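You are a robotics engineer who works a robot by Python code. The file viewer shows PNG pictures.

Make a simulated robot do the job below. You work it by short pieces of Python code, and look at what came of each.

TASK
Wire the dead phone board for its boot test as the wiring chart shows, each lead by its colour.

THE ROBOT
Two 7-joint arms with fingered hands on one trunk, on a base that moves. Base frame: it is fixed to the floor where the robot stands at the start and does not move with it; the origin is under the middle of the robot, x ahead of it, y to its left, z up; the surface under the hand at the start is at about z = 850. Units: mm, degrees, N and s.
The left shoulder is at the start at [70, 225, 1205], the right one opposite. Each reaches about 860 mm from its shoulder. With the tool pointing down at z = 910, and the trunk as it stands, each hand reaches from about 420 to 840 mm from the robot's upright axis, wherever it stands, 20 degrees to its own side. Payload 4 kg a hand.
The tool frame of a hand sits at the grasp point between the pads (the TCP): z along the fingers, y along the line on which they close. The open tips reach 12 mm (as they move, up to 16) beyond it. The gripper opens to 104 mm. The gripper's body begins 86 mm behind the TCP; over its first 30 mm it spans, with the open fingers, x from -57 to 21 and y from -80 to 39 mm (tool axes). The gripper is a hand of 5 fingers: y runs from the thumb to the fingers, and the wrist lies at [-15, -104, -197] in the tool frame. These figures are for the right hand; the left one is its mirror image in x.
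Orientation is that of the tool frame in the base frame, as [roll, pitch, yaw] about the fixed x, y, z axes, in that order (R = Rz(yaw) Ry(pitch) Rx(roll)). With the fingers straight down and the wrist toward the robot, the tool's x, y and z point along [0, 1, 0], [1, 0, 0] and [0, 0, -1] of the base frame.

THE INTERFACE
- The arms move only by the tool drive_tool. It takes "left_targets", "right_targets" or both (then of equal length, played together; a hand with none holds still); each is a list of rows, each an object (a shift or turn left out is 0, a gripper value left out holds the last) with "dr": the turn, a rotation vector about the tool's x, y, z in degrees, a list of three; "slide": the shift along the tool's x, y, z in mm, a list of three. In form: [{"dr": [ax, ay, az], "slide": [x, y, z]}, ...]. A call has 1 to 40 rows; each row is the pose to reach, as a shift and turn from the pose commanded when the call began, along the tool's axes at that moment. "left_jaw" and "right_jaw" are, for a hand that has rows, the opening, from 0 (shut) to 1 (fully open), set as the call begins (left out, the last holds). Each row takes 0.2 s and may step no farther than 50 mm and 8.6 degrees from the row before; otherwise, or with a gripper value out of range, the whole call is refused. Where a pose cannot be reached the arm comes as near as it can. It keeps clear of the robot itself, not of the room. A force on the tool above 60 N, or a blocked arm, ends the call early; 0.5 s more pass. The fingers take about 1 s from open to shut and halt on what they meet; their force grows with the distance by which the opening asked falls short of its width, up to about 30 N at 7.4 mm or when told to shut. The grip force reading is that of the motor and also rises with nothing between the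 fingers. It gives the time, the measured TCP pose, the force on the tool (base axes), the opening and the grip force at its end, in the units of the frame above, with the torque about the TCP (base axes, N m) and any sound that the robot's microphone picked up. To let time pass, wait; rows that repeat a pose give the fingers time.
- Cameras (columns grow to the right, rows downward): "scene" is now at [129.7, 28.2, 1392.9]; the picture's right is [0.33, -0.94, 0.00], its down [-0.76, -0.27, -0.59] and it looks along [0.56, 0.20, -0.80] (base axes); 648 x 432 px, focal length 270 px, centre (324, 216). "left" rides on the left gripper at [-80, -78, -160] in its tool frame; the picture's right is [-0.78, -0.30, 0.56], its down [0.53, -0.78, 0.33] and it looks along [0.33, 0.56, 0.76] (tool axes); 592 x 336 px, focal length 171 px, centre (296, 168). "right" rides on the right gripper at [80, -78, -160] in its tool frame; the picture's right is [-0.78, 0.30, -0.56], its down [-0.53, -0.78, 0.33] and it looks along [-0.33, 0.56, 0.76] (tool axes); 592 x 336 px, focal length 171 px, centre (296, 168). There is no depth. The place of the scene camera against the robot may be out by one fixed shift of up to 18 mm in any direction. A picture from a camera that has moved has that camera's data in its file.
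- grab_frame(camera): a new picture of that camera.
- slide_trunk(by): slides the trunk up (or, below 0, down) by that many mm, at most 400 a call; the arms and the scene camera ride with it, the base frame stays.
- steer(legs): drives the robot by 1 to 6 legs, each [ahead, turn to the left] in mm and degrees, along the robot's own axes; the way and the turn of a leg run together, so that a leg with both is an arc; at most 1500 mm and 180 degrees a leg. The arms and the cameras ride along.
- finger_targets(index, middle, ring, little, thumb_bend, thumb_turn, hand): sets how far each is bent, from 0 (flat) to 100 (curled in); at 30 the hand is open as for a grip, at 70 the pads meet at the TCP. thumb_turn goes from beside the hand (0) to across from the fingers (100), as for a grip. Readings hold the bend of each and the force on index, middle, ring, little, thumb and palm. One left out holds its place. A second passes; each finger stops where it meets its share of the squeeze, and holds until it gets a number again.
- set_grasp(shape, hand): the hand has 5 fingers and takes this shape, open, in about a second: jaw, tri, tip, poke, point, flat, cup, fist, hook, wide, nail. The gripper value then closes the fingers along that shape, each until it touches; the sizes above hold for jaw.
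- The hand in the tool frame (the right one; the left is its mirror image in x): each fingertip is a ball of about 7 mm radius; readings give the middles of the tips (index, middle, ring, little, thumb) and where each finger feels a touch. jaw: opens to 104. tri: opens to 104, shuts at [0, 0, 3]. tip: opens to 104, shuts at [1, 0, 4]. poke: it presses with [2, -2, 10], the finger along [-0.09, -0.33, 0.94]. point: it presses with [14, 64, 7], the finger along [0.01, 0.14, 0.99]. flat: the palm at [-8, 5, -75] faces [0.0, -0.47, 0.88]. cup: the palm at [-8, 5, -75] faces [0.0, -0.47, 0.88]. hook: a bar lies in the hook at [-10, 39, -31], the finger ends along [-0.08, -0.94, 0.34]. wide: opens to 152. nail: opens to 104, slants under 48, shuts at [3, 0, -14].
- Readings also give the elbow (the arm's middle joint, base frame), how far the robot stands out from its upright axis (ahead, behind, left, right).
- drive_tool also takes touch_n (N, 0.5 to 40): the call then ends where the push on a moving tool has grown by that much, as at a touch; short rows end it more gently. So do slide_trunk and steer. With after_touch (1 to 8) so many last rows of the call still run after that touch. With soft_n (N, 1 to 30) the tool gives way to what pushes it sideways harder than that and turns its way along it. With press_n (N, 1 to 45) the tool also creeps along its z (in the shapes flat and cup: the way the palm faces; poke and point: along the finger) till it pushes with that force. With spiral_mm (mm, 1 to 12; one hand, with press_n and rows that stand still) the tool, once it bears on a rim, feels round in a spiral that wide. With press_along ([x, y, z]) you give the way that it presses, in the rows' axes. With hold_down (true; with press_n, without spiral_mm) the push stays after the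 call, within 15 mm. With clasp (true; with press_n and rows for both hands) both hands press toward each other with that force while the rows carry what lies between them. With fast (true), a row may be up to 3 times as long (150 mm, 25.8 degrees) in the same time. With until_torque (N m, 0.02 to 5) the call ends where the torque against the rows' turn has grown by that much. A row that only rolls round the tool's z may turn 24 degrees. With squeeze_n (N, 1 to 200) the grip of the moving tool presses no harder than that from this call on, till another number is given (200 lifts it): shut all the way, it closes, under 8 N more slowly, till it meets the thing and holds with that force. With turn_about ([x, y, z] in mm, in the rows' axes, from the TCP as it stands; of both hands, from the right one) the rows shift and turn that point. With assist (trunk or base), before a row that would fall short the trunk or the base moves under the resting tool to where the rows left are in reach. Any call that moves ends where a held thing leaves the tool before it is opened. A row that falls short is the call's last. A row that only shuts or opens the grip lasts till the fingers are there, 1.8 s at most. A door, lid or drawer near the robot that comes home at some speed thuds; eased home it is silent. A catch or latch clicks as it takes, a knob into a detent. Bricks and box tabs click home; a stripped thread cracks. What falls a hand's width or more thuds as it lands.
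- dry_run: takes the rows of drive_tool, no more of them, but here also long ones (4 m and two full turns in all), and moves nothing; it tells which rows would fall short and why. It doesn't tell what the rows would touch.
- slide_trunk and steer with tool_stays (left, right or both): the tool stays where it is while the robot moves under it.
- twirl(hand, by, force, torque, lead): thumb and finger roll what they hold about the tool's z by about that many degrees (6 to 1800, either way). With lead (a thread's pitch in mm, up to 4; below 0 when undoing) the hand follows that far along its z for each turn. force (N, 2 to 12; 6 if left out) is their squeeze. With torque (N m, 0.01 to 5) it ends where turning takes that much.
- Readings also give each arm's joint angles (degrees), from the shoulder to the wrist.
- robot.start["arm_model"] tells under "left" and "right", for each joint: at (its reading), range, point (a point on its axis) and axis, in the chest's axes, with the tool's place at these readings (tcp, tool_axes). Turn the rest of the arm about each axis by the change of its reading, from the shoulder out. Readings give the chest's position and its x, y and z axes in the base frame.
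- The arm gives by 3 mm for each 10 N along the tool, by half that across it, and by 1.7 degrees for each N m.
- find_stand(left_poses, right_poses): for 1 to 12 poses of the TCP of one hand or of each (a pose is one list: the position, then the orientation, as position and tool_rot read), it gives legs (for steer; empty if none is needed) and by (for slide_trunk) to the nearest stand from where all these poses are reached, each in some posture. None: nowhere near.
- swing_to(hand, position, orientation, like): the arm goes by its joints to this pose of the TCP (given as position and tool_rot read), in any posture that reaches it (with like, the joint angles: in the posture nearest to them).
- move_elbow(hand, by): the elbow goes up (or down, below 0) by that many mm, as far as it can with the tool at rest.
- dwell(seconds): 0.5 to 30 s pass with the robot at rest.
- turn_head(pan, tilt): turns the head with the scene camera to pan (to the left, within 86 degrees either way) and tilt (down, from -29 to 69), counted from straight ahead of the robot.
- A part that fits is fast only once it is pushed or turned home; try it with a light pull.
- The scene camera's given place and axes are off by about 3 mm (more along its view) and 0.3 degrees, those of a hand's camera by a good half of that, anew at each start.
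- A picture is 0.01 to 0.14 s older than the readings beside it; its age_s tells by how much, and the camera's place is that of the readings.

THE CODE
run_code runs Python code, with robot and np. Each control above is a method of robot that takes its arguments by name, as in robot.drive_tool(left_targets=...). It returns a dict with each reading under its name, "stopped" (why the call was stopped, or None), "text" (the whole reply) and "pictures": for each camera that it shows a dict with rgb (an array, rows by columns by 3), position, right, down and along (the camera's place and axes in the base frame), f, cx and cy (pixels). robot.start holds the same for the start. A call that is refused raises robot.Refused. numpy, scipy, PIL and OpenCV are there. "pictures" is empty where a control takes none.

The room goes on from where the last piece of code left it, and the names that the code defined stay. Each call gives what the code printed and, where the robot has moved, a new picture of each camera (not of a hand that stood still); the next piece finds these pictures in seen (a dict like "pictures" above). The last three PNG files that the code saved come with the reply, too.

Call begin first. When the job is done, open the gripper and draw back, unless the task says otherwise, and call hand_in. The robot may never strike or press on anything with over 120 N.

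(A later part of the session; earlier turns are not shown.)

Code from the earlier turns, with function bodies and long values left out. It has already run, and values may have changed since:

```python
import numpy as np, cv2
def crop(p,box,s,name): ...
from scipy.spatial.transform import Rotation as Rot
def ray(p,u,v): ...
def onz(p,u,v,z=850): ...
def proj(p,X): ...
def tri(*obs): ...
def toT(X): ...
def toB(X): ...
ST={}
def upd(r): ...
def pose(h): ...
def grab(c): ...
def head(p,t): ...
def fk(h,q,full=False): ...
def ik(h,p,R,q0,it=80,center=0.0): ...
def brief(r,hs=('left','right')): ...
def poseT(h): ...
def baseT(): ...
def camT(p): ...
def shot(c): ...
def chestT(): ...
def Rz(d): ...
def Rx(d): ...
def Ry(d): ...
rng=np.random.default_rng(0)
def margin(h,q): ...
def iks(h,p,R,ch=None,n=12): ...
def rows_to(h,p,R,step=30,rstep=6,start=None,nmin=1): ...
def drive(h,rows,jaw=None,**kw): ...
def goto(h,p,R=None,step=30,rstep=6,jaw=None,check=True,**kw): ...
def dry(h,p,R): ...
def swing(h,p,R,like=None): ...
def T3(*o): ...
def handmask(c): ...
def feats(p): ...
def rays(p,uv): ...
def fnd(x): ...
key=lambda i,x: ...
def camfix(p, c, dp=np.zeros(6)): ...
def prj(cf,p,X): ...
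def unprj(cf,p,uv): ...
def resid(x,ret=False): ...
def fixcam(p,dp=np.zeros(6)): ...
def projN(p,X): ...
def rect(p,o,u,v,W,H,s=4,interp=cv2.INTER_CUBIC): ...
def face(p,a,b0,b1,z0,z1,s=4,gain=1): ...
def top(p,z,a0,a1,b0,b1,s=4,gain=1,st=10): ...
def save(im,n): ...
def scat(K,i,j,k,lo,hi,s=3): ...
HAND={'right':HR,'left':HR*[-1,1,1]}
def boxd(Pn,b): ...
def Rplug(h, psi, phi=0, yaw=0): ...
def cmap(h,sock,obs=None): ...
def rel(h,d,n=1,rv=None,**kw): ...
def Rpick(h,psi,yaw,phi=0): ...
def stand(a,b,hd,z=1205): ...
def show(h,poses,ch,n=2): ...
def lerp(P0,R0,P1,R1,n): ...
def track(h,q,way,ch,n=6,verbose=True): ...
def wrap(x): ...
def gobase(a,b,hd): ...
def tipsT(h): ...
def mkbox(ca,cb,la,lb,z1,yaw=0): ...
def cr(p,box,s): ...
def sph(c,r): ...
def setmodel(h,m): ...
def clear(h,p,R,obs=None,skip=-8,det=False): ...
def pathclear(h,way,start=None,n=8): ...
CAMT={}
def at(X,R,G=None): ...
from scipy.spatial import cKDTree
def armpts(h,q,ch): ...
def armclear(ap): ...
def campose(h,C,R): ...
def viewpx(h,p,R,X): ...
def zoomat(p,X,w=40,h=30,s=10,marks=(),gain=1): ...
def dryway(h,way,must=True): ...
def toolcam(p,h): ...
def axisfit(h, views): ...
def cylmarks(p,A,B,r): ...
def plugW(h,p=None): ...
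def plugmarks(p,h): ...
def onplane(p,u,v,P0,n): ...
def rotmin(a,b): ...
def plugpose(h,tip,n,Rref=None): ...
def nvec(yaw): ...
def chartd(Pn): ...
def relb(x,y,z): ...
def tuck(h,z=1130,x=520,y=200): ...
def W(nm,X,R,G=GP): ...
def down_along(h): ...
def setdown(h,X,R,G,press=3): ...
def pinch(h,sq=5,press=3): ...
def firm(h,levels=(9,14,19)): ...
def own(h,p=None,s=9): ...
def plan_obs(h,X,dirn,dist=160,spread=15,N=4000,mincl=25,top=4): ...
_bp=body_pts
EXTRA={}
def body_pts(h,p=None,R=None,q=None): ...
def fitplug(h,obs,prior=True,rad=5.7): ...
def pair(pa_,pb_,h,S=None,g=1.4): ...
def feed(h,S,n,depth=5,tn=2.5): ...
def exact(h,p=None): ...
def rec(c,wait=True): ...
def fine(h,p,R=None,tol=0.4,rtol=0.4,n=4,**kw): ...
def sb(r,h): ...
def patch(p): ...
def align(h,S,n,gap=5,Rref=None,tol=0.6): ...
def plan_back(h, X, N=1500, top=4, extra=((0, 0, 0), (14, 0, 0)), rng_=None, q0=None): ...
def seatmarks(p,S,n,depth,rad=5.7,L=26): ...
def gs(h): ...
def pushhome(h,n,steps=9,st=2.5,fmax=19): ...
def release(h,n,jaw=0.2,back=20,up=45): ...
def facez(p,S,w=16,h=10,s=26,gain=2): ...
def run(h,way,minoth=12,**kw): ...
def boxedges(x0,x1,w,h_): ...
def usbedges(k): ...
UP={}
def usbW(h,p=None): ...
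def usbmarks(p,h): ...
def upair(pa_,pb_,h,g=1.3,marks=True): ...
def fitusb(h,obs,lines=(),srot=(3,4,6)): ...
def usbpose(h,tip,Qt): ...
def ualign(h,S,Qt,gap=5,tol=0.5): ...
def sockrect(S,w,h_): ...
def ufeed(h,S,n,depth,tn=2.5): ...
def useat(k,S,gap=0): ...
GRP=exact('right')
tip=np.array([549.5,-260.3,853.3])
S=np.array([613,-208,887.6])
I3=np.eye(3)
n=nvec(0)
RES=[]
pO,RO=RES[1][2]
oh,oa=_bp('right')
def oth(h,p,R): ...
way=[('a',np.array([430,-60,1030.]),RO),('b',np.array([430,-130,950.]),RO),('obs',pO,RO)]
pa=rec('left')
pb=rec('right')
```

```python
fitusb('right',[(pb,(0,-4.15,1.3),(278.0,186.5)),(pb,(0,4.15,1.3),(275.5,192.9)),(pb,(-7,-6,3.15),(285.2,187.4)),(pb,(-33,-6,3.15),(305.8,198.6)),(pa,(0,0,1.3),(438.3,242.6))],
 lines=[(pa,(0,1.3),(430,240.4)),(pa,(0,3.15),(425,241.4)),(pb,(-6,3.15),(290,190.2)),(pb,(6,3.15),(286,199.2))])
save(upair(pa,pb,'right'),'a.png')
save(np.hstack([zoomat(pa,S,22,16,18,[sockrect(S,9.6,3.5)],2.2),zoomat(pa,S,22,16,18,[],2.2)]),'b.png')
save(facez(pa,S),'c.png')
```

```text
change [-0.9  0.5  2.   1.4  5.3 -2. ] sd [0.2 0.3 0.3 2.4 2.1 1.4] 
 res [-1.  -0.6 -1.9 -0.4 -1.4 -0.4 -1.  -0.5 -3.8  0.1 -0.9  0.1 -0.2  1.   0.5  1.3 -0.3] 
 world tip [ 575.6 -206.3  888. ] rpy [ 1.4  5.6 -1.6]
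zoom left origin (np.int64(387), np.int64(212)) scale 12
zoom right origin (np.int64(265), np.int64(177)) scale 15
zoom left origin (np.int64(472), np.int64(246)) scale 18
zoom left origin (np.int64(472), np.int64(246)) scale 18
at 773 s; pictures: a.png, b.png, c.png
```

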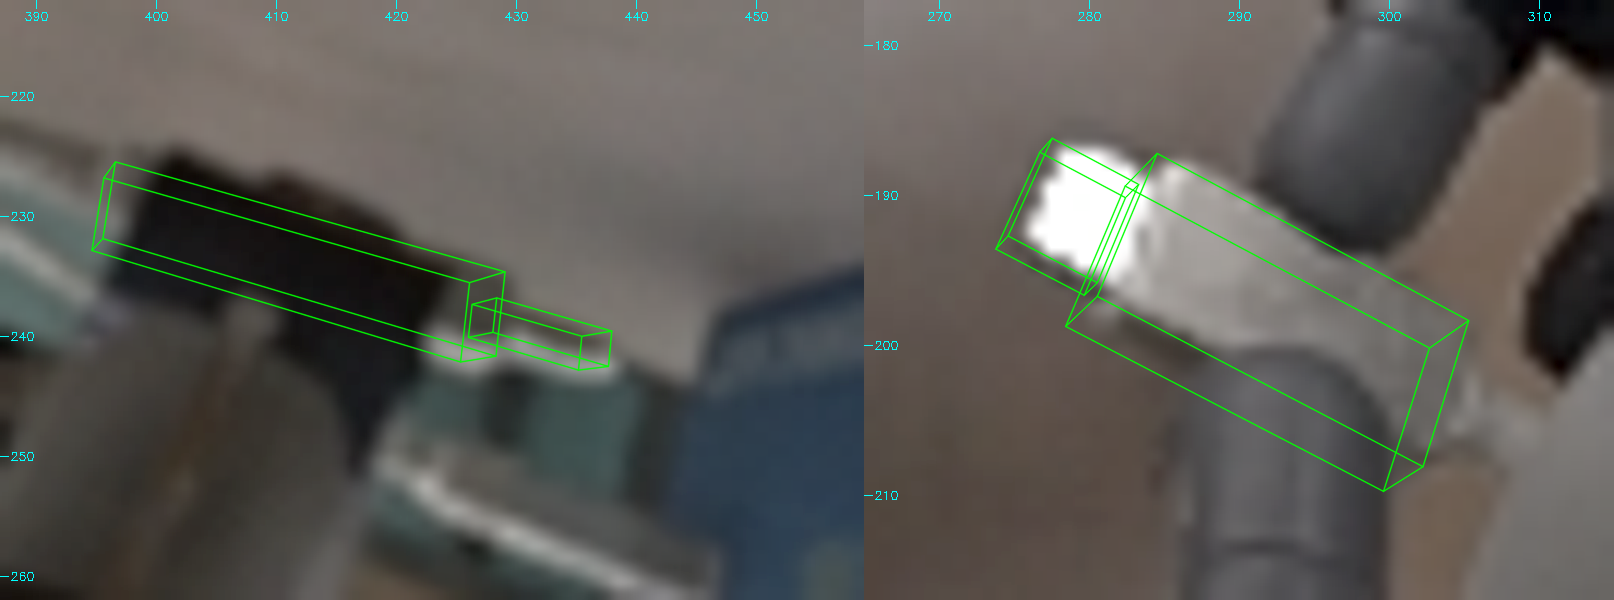

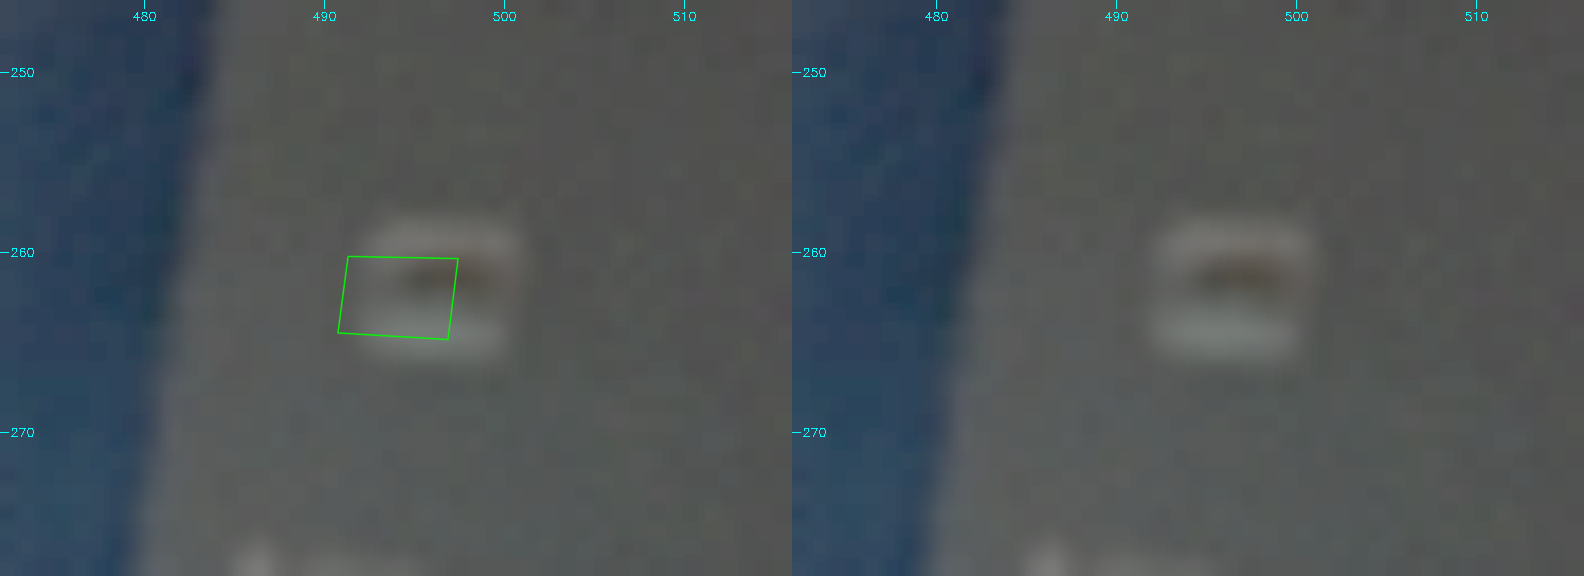

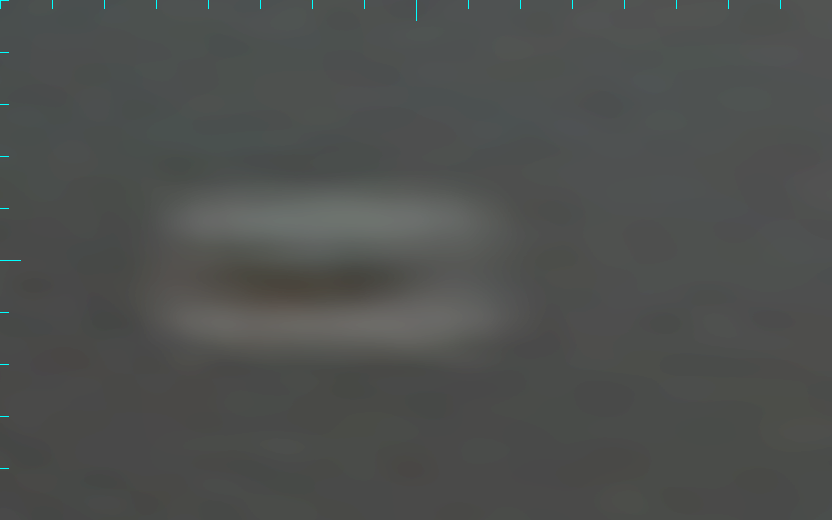

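```python
S=np.array([614,-208,887.1])
UP['right']=(GRP[1].T@(tip-GRP[0])+poseT('right')[1].T@[-0.7,-0.8,-1.4], GRP[1].T@Rz(-45.5),'C')
ualign('right',S,I3,gap=12)
def avg(c,k=4):
    ps=[rec(c) for i in range(k)];p=dict(ps[0]);p['rgb']=np.mean([q['rgb'] for q in ps],0).round().astype(np.uint8);return p
def side(p,b,a0,a1,z0,z1,s=20,gain=1.5,marks=()):
    im=rect(p,(a0,b,z1),(1,0,0),(0,0,-1),a1-a0,z1-z0,s);im=(255*(im/255.)**(1/gain)).astype(np.uint8)
    for a in range(int(np.ceil(a0/5))*5,int(a1)+1,5):
        X=int((a-a0)*s);cv2.line(im,(X,0),(X,8),(0,255,255),1);cv2.putText(im,str(a),(X-12,20),0,0.4,(0,255,255),1)
    for z in range(int(np.ceil(z0/2))*2,int(z1)+1,2):
        Y=int((z1-z)*s);cv2.line(im,(0,Y),(8,Y),(0,255,255),1);cv2.putText(im,str(z),(10,Y+4),0,0.35,(0,255,255),1)
    return im
pa=avg('left');pb=avg('right')
save(upair(pa,pb,'right'),'a.png');save(upair(pa,pb,'right',marks=False,g=1.8),'b.png')
save(side(pa,-202,550,625,875,901,gain=2),'c.png')
```

```text
aligned [-13.5  -0.3   0.3] [0.1 0.2 0.3] 7
zoom left origin (np.int64(421), np.int64(224)) scale 12
zoom right origin (np.int64(265), np.int64(177)) scale 15
zoom left origin (np.int64(421), np.int64(224)) scale 12
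zoom right origin (np.int64(265), np.int64(177)) scale 15
at 782 s; pictures: scene, right, a.png, b.png, c.png
```

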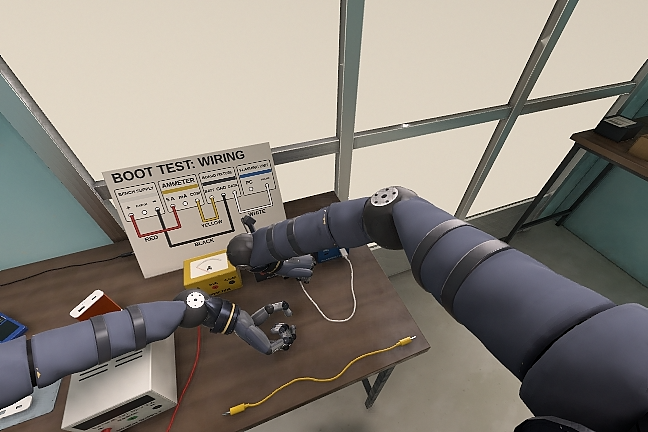

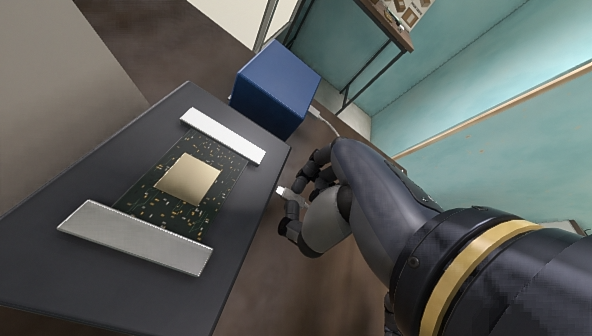

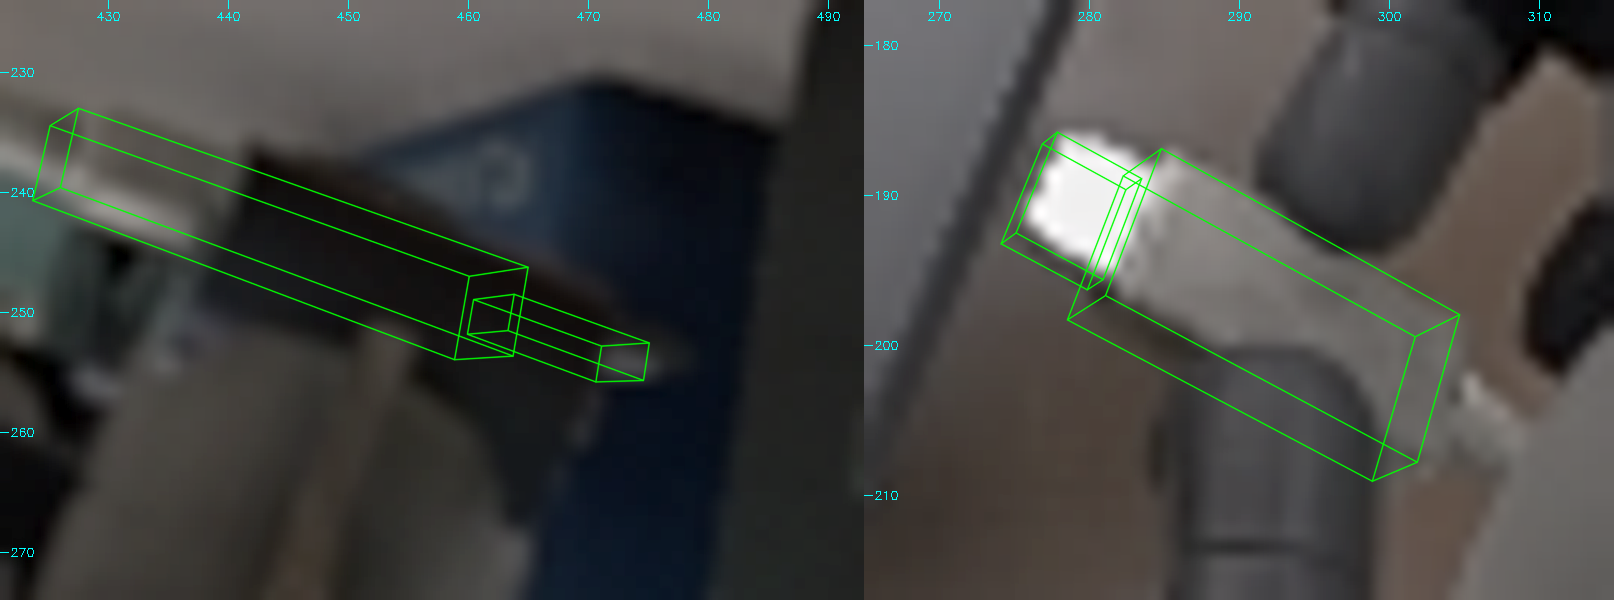

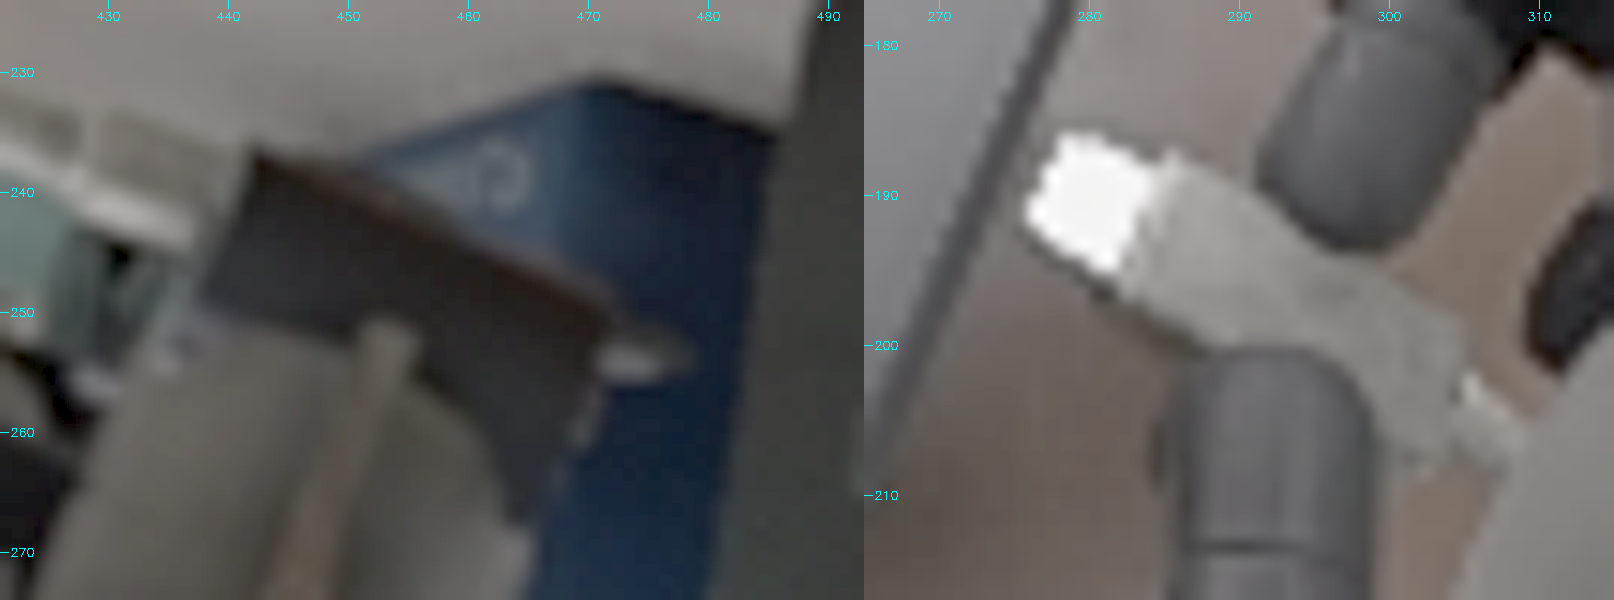

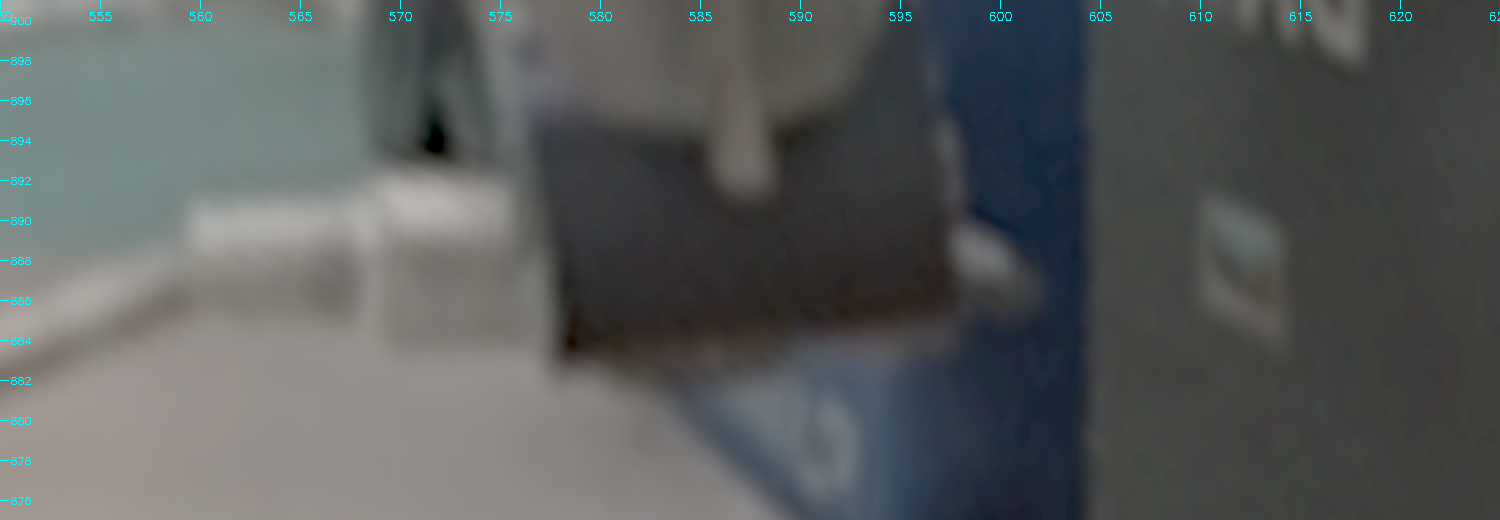

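```python
def blob(p,box,th=215):
    g=p['rgb'][box[1]:box[3],box[0]:box[2]].astype(float).mean(2);w=np.clip(g-th+30,0,30);v,u=np.mgrid[box[1]:box[3],box[0]:box[2]]+0.5
    return np.array([(w*u).sum(),(w*v).sum()])/w.sum(),w.sum()/30
for i in range(4):
    pb=rec('right');pa=rec('left');T,Q=usbW('right',pb)
    print(np.round(blob(pb,(270,180,284,200))[0],2).tolist(),projN(pb,T+Q@[-3.5,0,1.3])[0],T,pa['position'],ST['right_fingertips'][0],ST['right_fingertips'][4])
save(upair(pa,pb,'right',g=1.8),'a.png')
save(top(pb,928,600,650,-190,-245,s=12,gain=1.5,st=5),'b.png')
```

```text
[280.11, 190.46] [279.4 190.7] [ 600.6 -208.4  887.3] [540.5   2.7 921.6] [4.0, 10.3, -12.1] [2.7, -12.8, -15.7]
[280.22, 191.46] [279.4 190.7] [ 600.6 -208.4  887.3] [540.5   2.7 921.6] [4.0, 10.3, -12.1] [2.7, -12.8, -15.7]
[280.14, 191.5] [279.4 190.7] [ 600.6 -208.4  887.3] [540.5   2.7 921.6] [4.0, 10.3, -12.1] [2.7, -12.8, -15.7]
[280.17, 191.46] [279.4 190.7] [ 600.6 -208.4  887.3] [540.5   2.7 921.5] [4.0, 10.3, -12.1] [3.1, -13.0, -14.8]
zoom left origin (np.int64(421), np.int64(224)) scale 12
zoom right origin (np.int64(265), np.int64(177)) scale 15
at 787 s; pictures: scene, a.png, b.png
```

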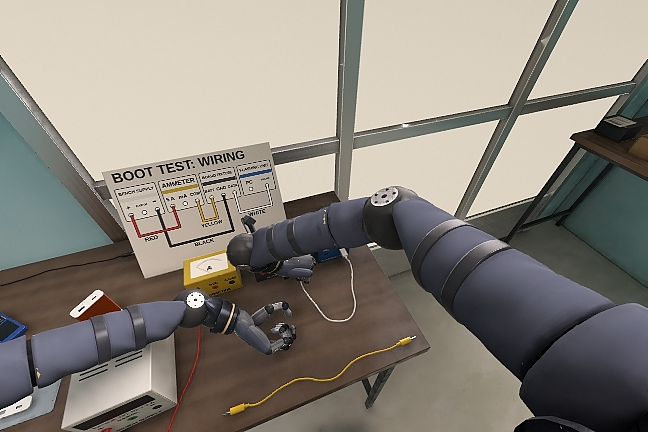

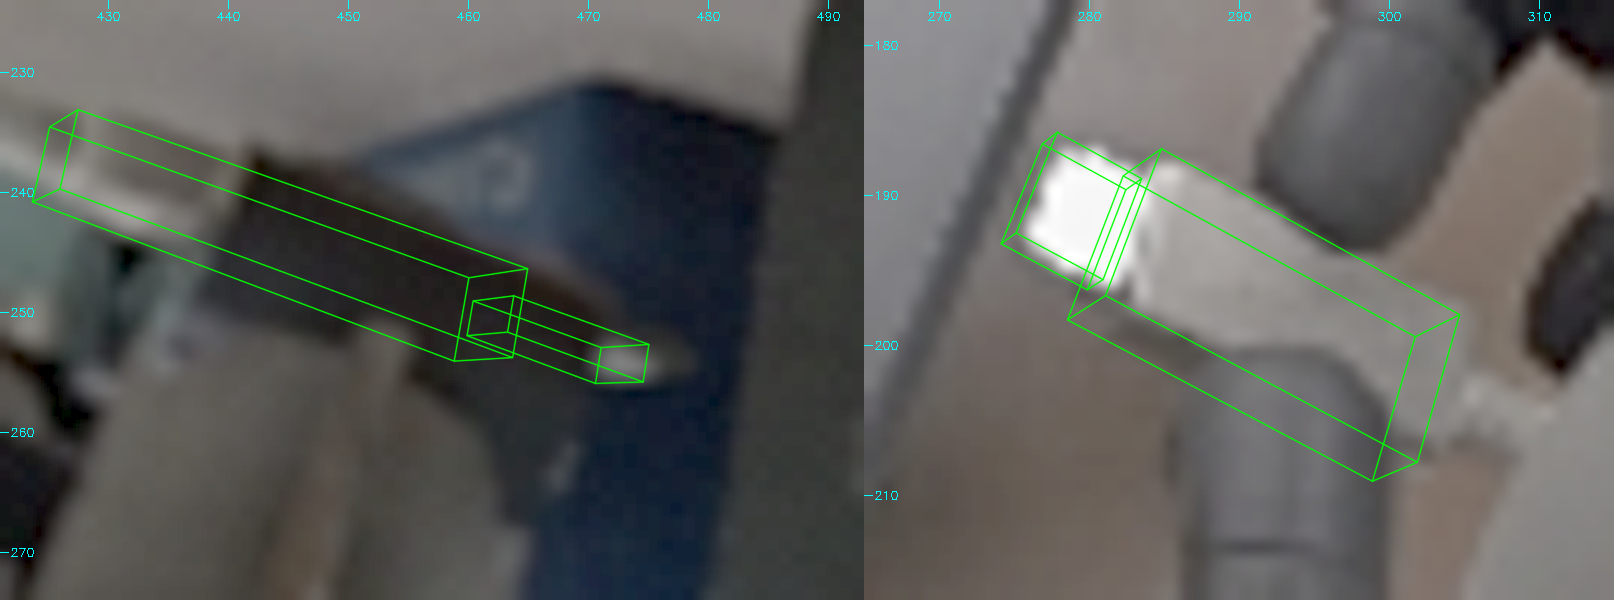

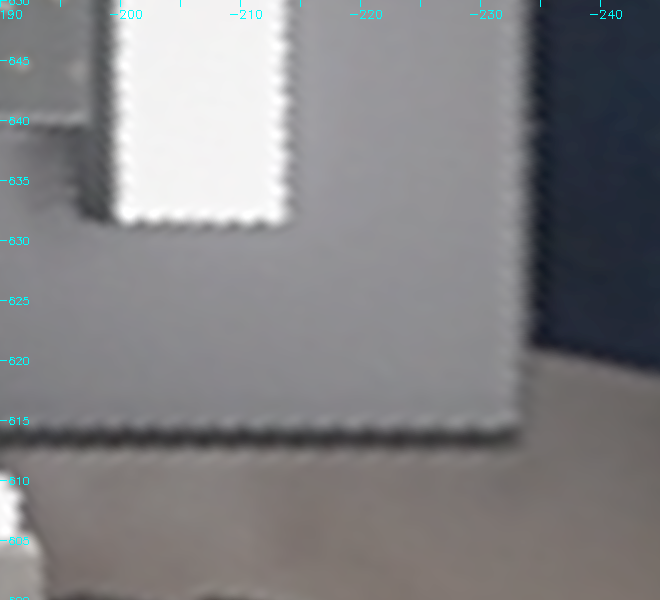

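```python
S=np.array([613,-208.2,887.0])
ualign('right',S,I3,gap=4)
r=ufeed('right',S,n,5,tn=2.0)
pa=rec('left');pb=rec('right');print(usbW('right')[0]-S,toT(ST['right_wrist_force']))
save(upair(pa,pb,'right',g=1.8),'a.png');save(side(pa,-202,560,630,875,901,gain=2),'c.png')
```

```text
aligned [-4.8  0.4  0.2] [0.1 0.3 0.3] 3
stopped in row 9 (right hand): the force on the tool changed by as much as was asked; the commanded pose now lies on the row's line, as far along as the tool got 
 tip-S [ 1.6 -0.1 -0.9] F [ 0.  -0.4  0. ]
  tips [4.0, 10.3, -12.1] [3.1, -13.0, -14.8] touch [[2.2, 5.0, -11.4], [2.0, -7.8, -13.2]] ff [4.4, 0.0, 0.0, 0.0, 4.6, 0.0] gap 7.5
[ 1.5  0.  -1. ] [ 0.2  0.7 -0.2]
zoom left origin (np.int64(444), np.int64(230)) scale 12
zoom right origin (np.int64(265), np.int64(177)) scale 15
at 792 s; pictures: scene, right, a.png, c.png
```

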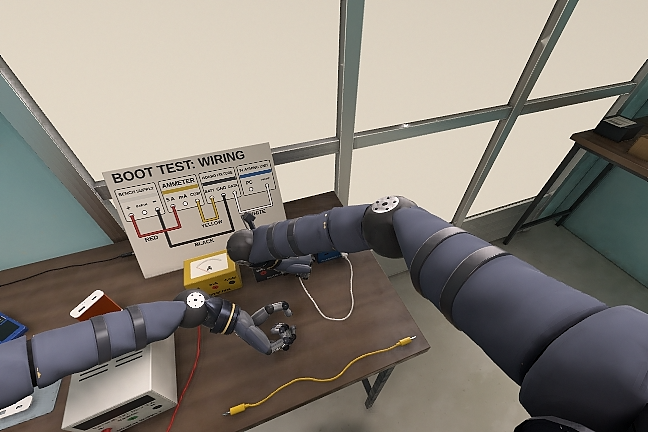

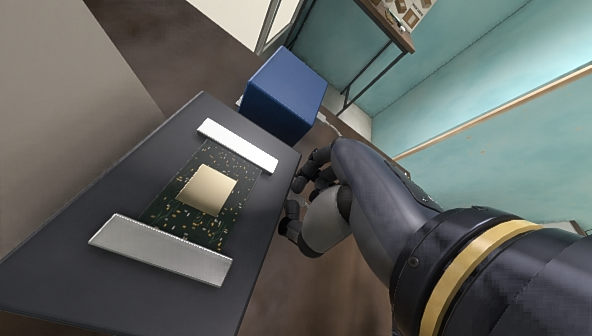

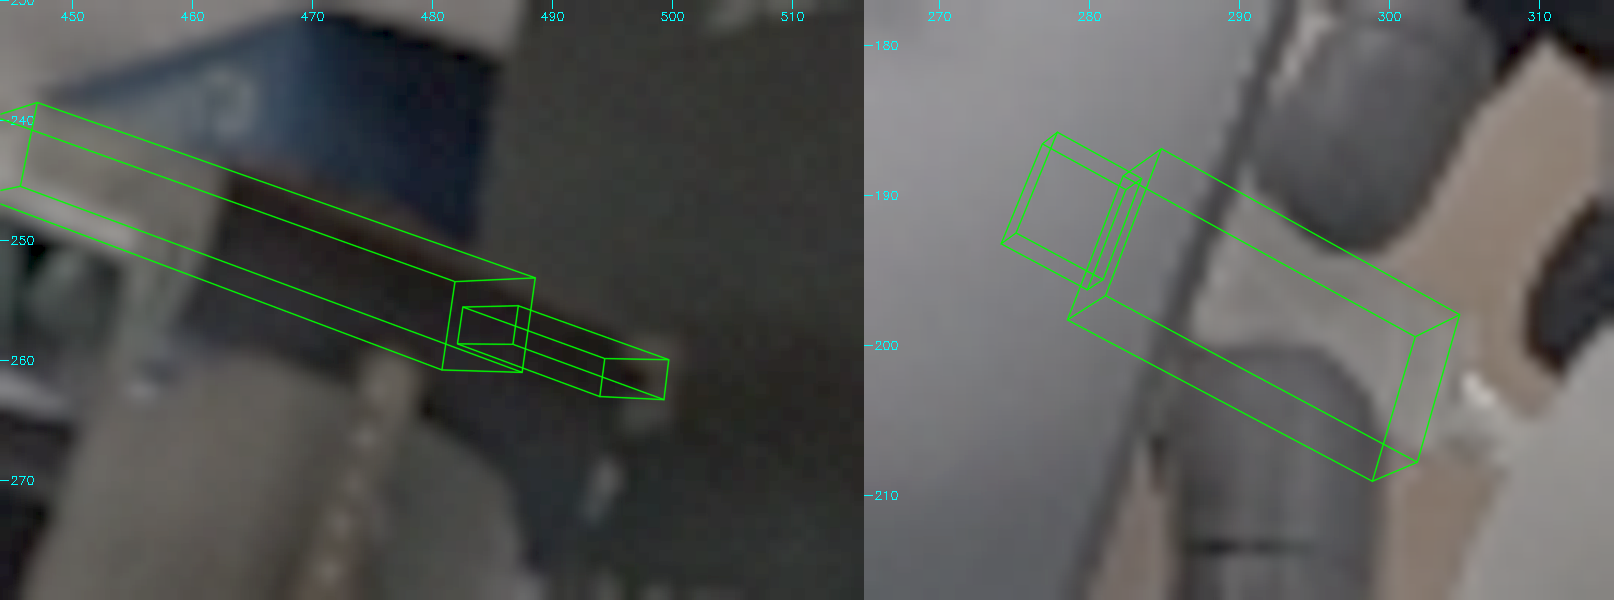

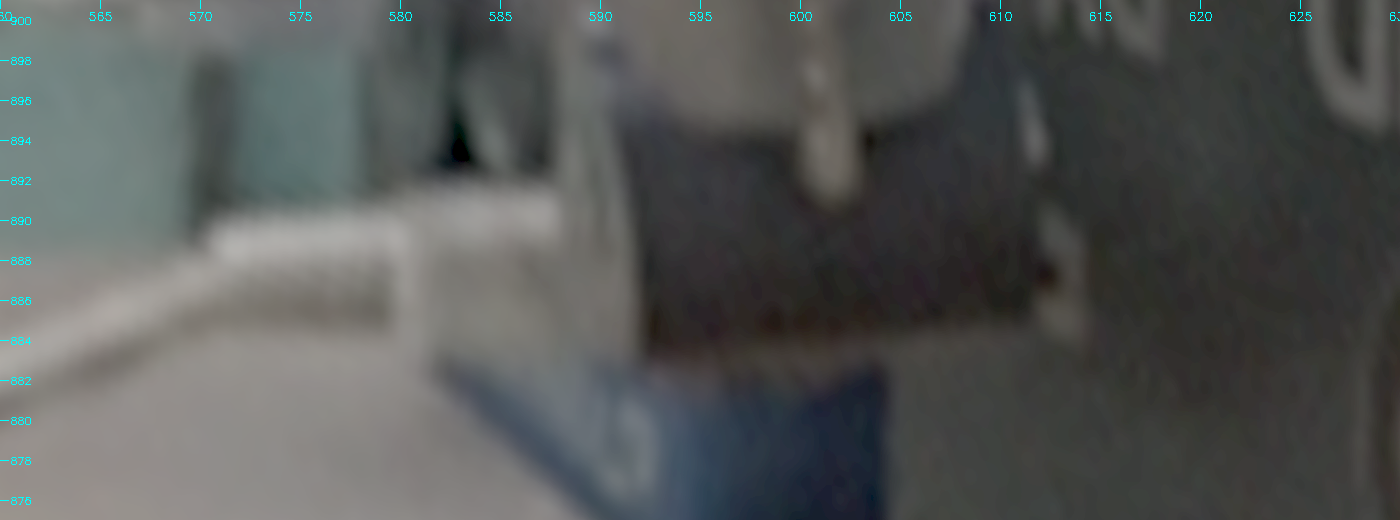

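```python
def creep(h,n,steps,st=1.0,fmax=6,S=None,usb=True):
    for i in range(steps):
        r=rel(h,n*st,2,touch_n=max(3,fmax),hold=3);exact(h)
        F=toT(r.get(h+'_mean force',r[h+'_wrist_force']));T=(usbW(h) if usb else plugW(h))[0]
        print(i,'tip-S',T-S,'F',F,'ff',r[h+'_finger forces'],[t for t in r[h+'_touch'] if t],(r['stopped'] or '')[:30],[l for l in r['text'].split('\n') if 'sound' in l or 'click' in l] or '')
        if r['stopped'] or -F@n>fmax:break
creep('right',n,5,1.0,5,S)
pa=rec('left');pb=rec('right')
save(upair(pa,pb,'right',g=1.8),'a.png');save(side(pa,-202,560,630,875,901,gain=2),'c.png')
```

```text
0 tip-S [ 1.9 -0.5 -0.7] F [-1.4 -0.   0.2] ff [4.2, 0.0, 0.1, 0.0, 4.5, 0.1] [[2.6, 4.3, -10.4], [1.6, -7.8, -12.8]]  
1 tip-S [ 1.8 -0.5 -0.5] F [-2.1  0.2  0. ] ff [4.3, 0.0, 0.1, 0.0, 4.5, 0.0] [[1.9, 5.5, -10.5], [1.6, -8.4, -13.4]]  
2 tip-S [ 2.9 -1.1  0.1] F [-3.6  0.2  0.7] ff [4.8, 0.0, 0.0, 0.1, 4.7, 0.0] [[2.6, 5.4, -11.1], [0.6, -6.9, -11.6]]  
3 tip-S [ 3.  -1.1  0. ] F [-3.8 -0.1  0.8] ff [4.9, 0.1, 0.0, 0.1, 4.7, 0.0] [[1.7, 4.9, -11.0], [1.5, -7.6, -11.7]]  
4 tip-S [ 3.6 -1.4 -0.4] F [-3.7 -0.1  0.3] ff [4.1, 0.0, 0.0, 0.0, 4.4, 0.1] [[2.4, 4.9, -11.4], [1.1, -8.4, -11.4]]  
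zoom left origin (np.int64(447), np.int64(230)) scale 12
zoom right origin (np.int64(265), np.int64(177)) scale 15
at 799 s; pictures: scene, a.png, c.png
```

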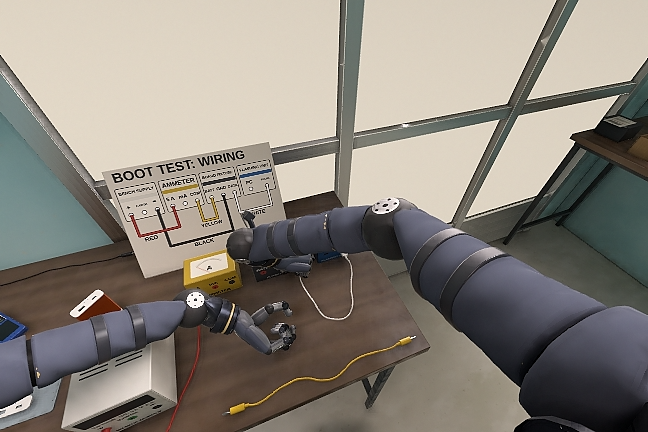

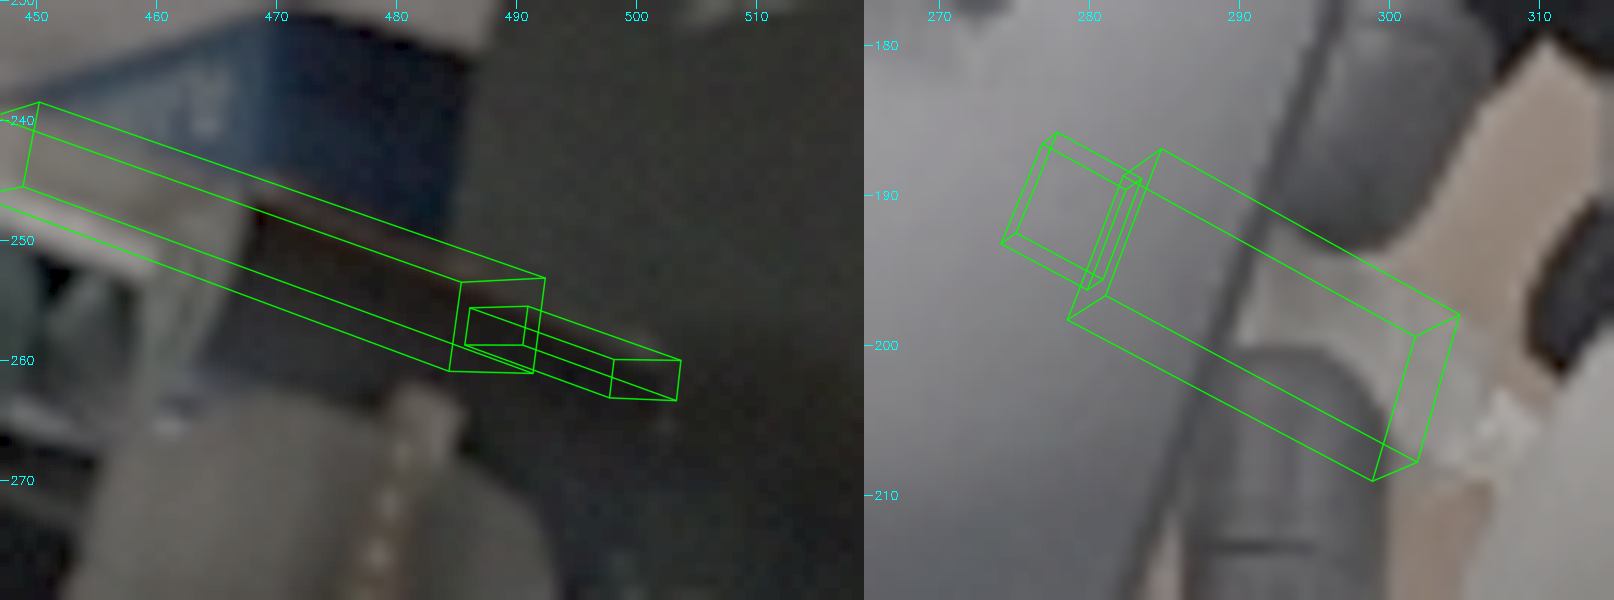

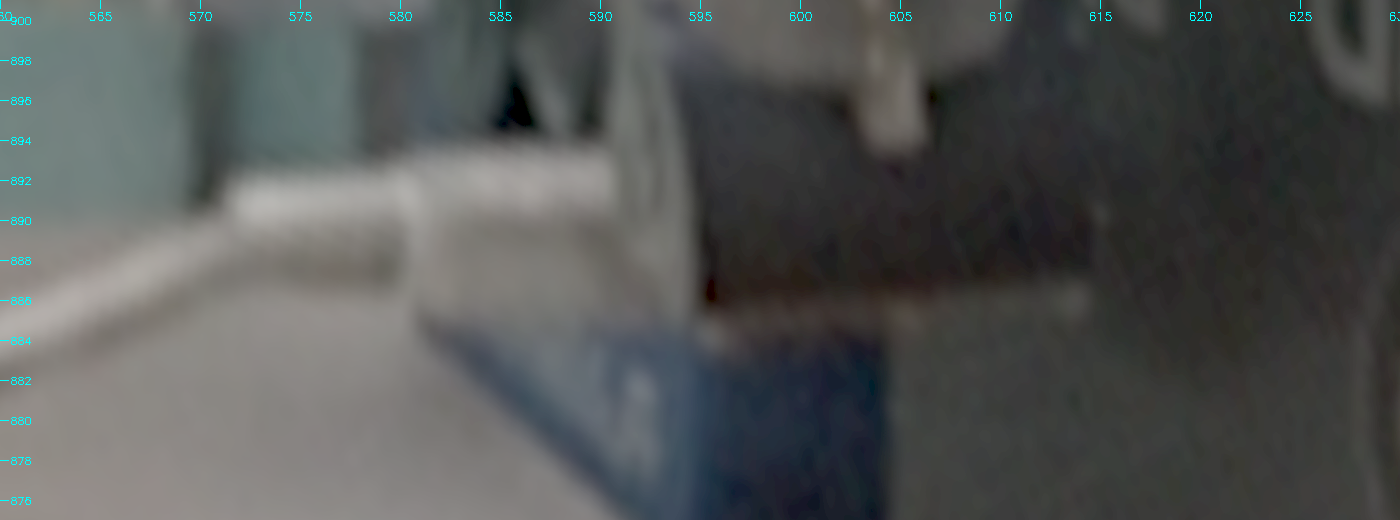

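```python
rel('right',-n*1.0,2,hold=2);print(toT(ST['right_wrist_force']))
pL,RL=exact('left');C=pL+RL@CAMT['left'][0];print(C)
EXTRA['right']=[]
best=[]
ch=chestT();q0=np.array(ST['left_joint angles'])
oh,oa=_bp('right');T_=cKDTree(oh);Ta_=cKDTree(oa)
for i in range(1500):
    Cn=np.array([rng.uniform(560,600),rng.uniform(-70,10),rng.uniform(885,925)])
    Rn=Rot.from_rotvec(np.radians(rng.normal(size=3)*12)).as_matrix()@RL
    pn=campose('left',Cn,Rn);uv=viewpx('left',pn,Rn,S)
    if not(20<uv[0]<570 and 15<uv[1]<320):continue
    Hs=HAND['left'];HAND['left']=Hs[::8];c=clear('left',pn,Rn,skip=99);P=HAND['left']@Rn.T+pn;HAND['left']=Hs
    c2=min(T_.query(P)[0].min(),Ta_.query(P)[0].min()-55)
    if c<10 or c2<15:continue
    d=Cn-S;best.append((-d[0]/d[1]+d[2]/d[1]*0.7+d[1]/600,pn,Rn,c,c2,Cn,uv))
best.sort(key=lambda x:x[0]);print(len(best));k=0;CAND=[]
for s_,pn,Rn,c,c2,Cn,uv in best[:60]:
    q,e=ik('left',ch[1].T@(pn-ch[0]),ch[1].T@Rn,q0,center=5);ac=armclear(armpts('left',q,ch))
    if e<1 and ac>8:
        print(round(s_,2),np.round(pn),np.round(Cn),round(c),round(c2),round(ac),np.round(uv),np.round(q));CAND.append((pn,Rn));k+=1
        if k>5:break
```

```text
[-1.2 -0.5  0.1]
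[540.8   1.  923.1]
124
0.53 [ 501. -192.  930.] [575. -19. 891.] 10 22 13 [427. 266.] [ 49.  25. -80.  67. -39.  65. -30.]
0.54 [ 506. -221.  891.] [571. -39. 891.] 11 17 13 [413. 253.] [ 46.  25. -82.  74. -54.  43. -35.]
0.57 [ 499. -187.  910.] [565.  -7. 886.] 19 33 10 [403. 285.] [ 49.  26. -82.  68. -42.  61. -24.]
0.57 [ 492. -203.  891.] [564. -24. 886.] 14 35 9 [426. 274.] [ 46.  27. -82.  75. -51.  49. -34.]
0.57 [ 459. -207.  931.] [570. -54. 896.] 14 38 9 [546. 250.] [ 45.  25. -79.  72. -45.  62. -50.]
0.6 [ 450. -159.  940.] [571. -14. 903.] 11 40 13 [557. 304.] [ 50.  29. -83.  72. -42.  74. -41.]
at 800 s; pictures: scene
```

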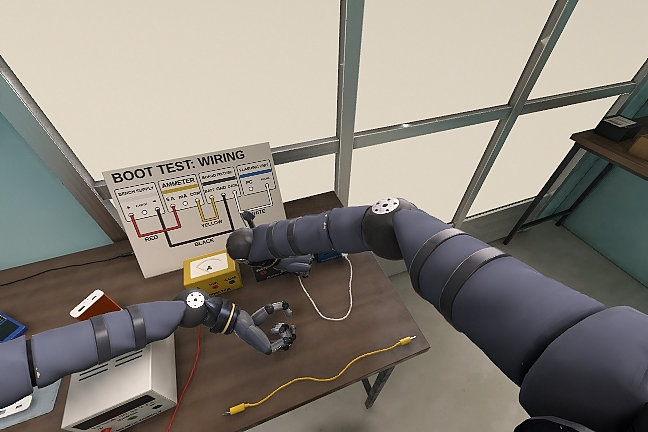

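```python
def poly(pts,st=4):
    pts=np.array(pts,float);return np.vstack([np.linspace(a,b,int(np.linalg.norm(b-a)/st)+2) for a,b in zip(pts[:-1],pts[1:])])
ps=rec('scene',False)
wc=poly([(572,-208,888),(550,-208,880),(520,-210,865),(480,-220,853),(440,-250,853)])
rc=poly([(570,47,889),(540,50,875),(500,55,853),(400,70,853)])
for pn,Rn in CAND:
    P=HAND['left']@Rn.T+pn
    print(np.round(pn),clear('left',pn,Rn,skip=99,det=True),round(cKDTree(P).query(wc)[0].min()),round(cKDTree(P).query(rc)[0].min()),P[np.argmin(P[:,2])])
```

```text
[ 501. -192.  930.] {'amm': 5.8} 65 41 [592.3   0.4 878.8]
[ 506. -221.  891.] {'amm': 12.8, 'tab': 10.2} 15 60 [ 479.7 -201.9  863. ]
[ 499. -187.  910.] {'amm': 16.0, 'redplug': 17.9, 'tab': 22.5} 55 28 [581.2  13.9 875.3]
[ 492. -203.  891.] {'amm': 19.4, 'tab': 12.9} 34 44 [ 463.4 -183.2  865.7]
[ 459. -207.  931.] {'amm': 11.0} 68 76 [582.4 -44.8 887.3]
[ 450. -159.  940.] {'amm': 8.0} 106 42 [594.4  -0.8 892.6]
at 800 s; pictures: none, as the robot has not moved
```

```python
pn,Rn=CAND[3]
run('left',[('o',pn+[0,0,1],Rn)],step=10,rstep=3,mincl=8,touch_n=3)
pa=avg('left',3);pb=rec('right');print(pa['position'],usbW('right')[0]-S,toT(ST['right_wrist_force']))
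save(upair(pa,pb,'right',g=2,marks=False),'a.png');save(side(pa,-204,565,630,875,901,gain=2.2),'c.png')
```

```text
[562.2 -23.7 884.3] [ 3.7 -0.9  0.2] [-2.5  0.5  0.1]
zoom left origin (np.int64(381), np.int64(246)) scale 12
zoom right origin (np.int64(265), np.int64(177)) scale 15
at 805 s; pictures: scene, left, a.png, c.png
```

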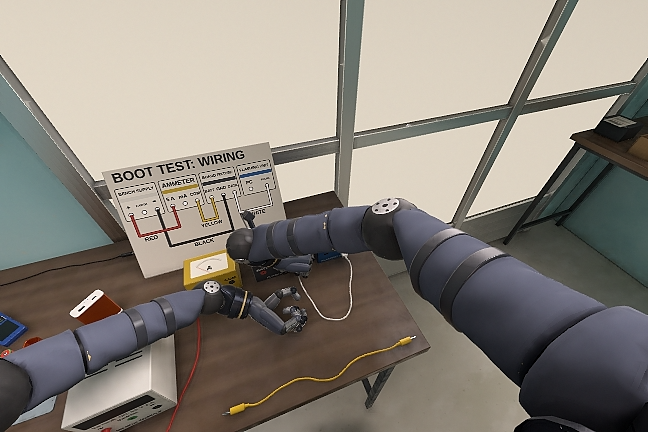

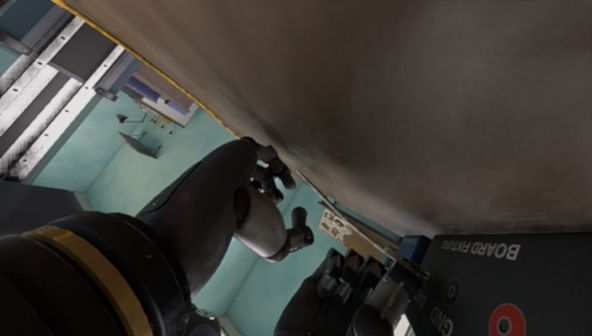

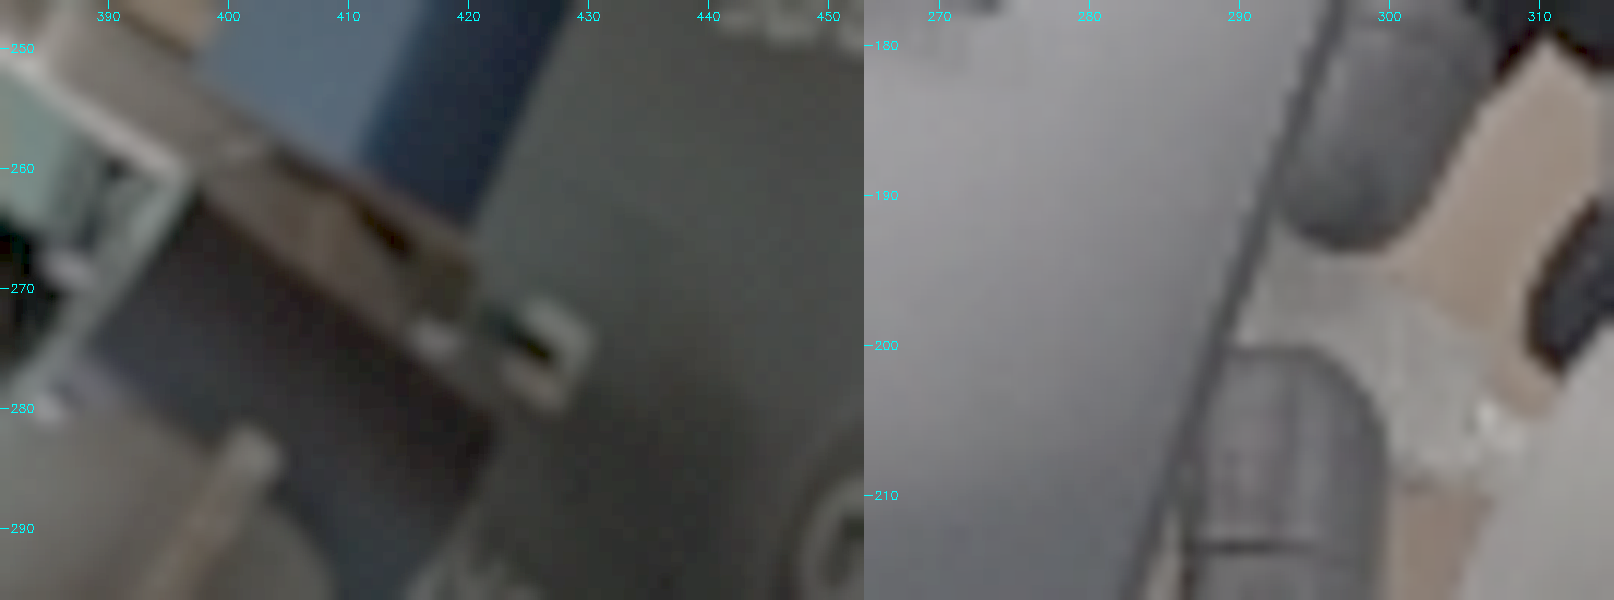

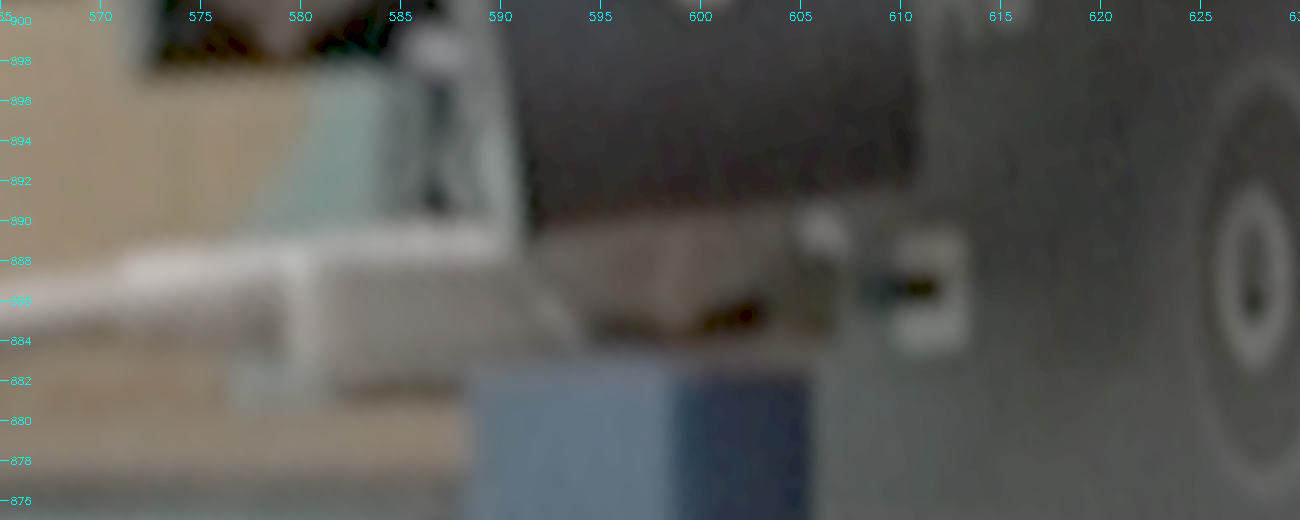

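```python
ims=[side(pa,-204,575,620,878,894,gain=2.2)]
for i in range(3):
    r=rel('right',(0,0.8,0.5),2,hold=3);pa=avg('left',2);exact('right')
    print(usbW('right')[0]-S,toT(r['right_mean force']),r['right_finger forces'])
    ims.append(side(pa,-204,575,620,878,894,gain=2.2))
save(np.vstack([np.hstack(ims[:2]),np.hstack(ims[2:])]),'a.png')
```

```text
[ 3.7 -0.9  0.2] [-1.8  0.3  0.3] [4.3, 0.0, 0.0, 0.0, 4.3, 0.1]
[ 3.3 -0.   0.4] [-1.7 -0.6  0.4] [4.7, 0.0, 0.0, 0.1, 3.9, 0.0]
[ 4.2 -0.2  1.4] [-2.  -0.9 -0. ] [4.6, 0.0, 0.0, 0.1, 3.5, 0.0]
at 811 s; pictures: scene, a.png
```

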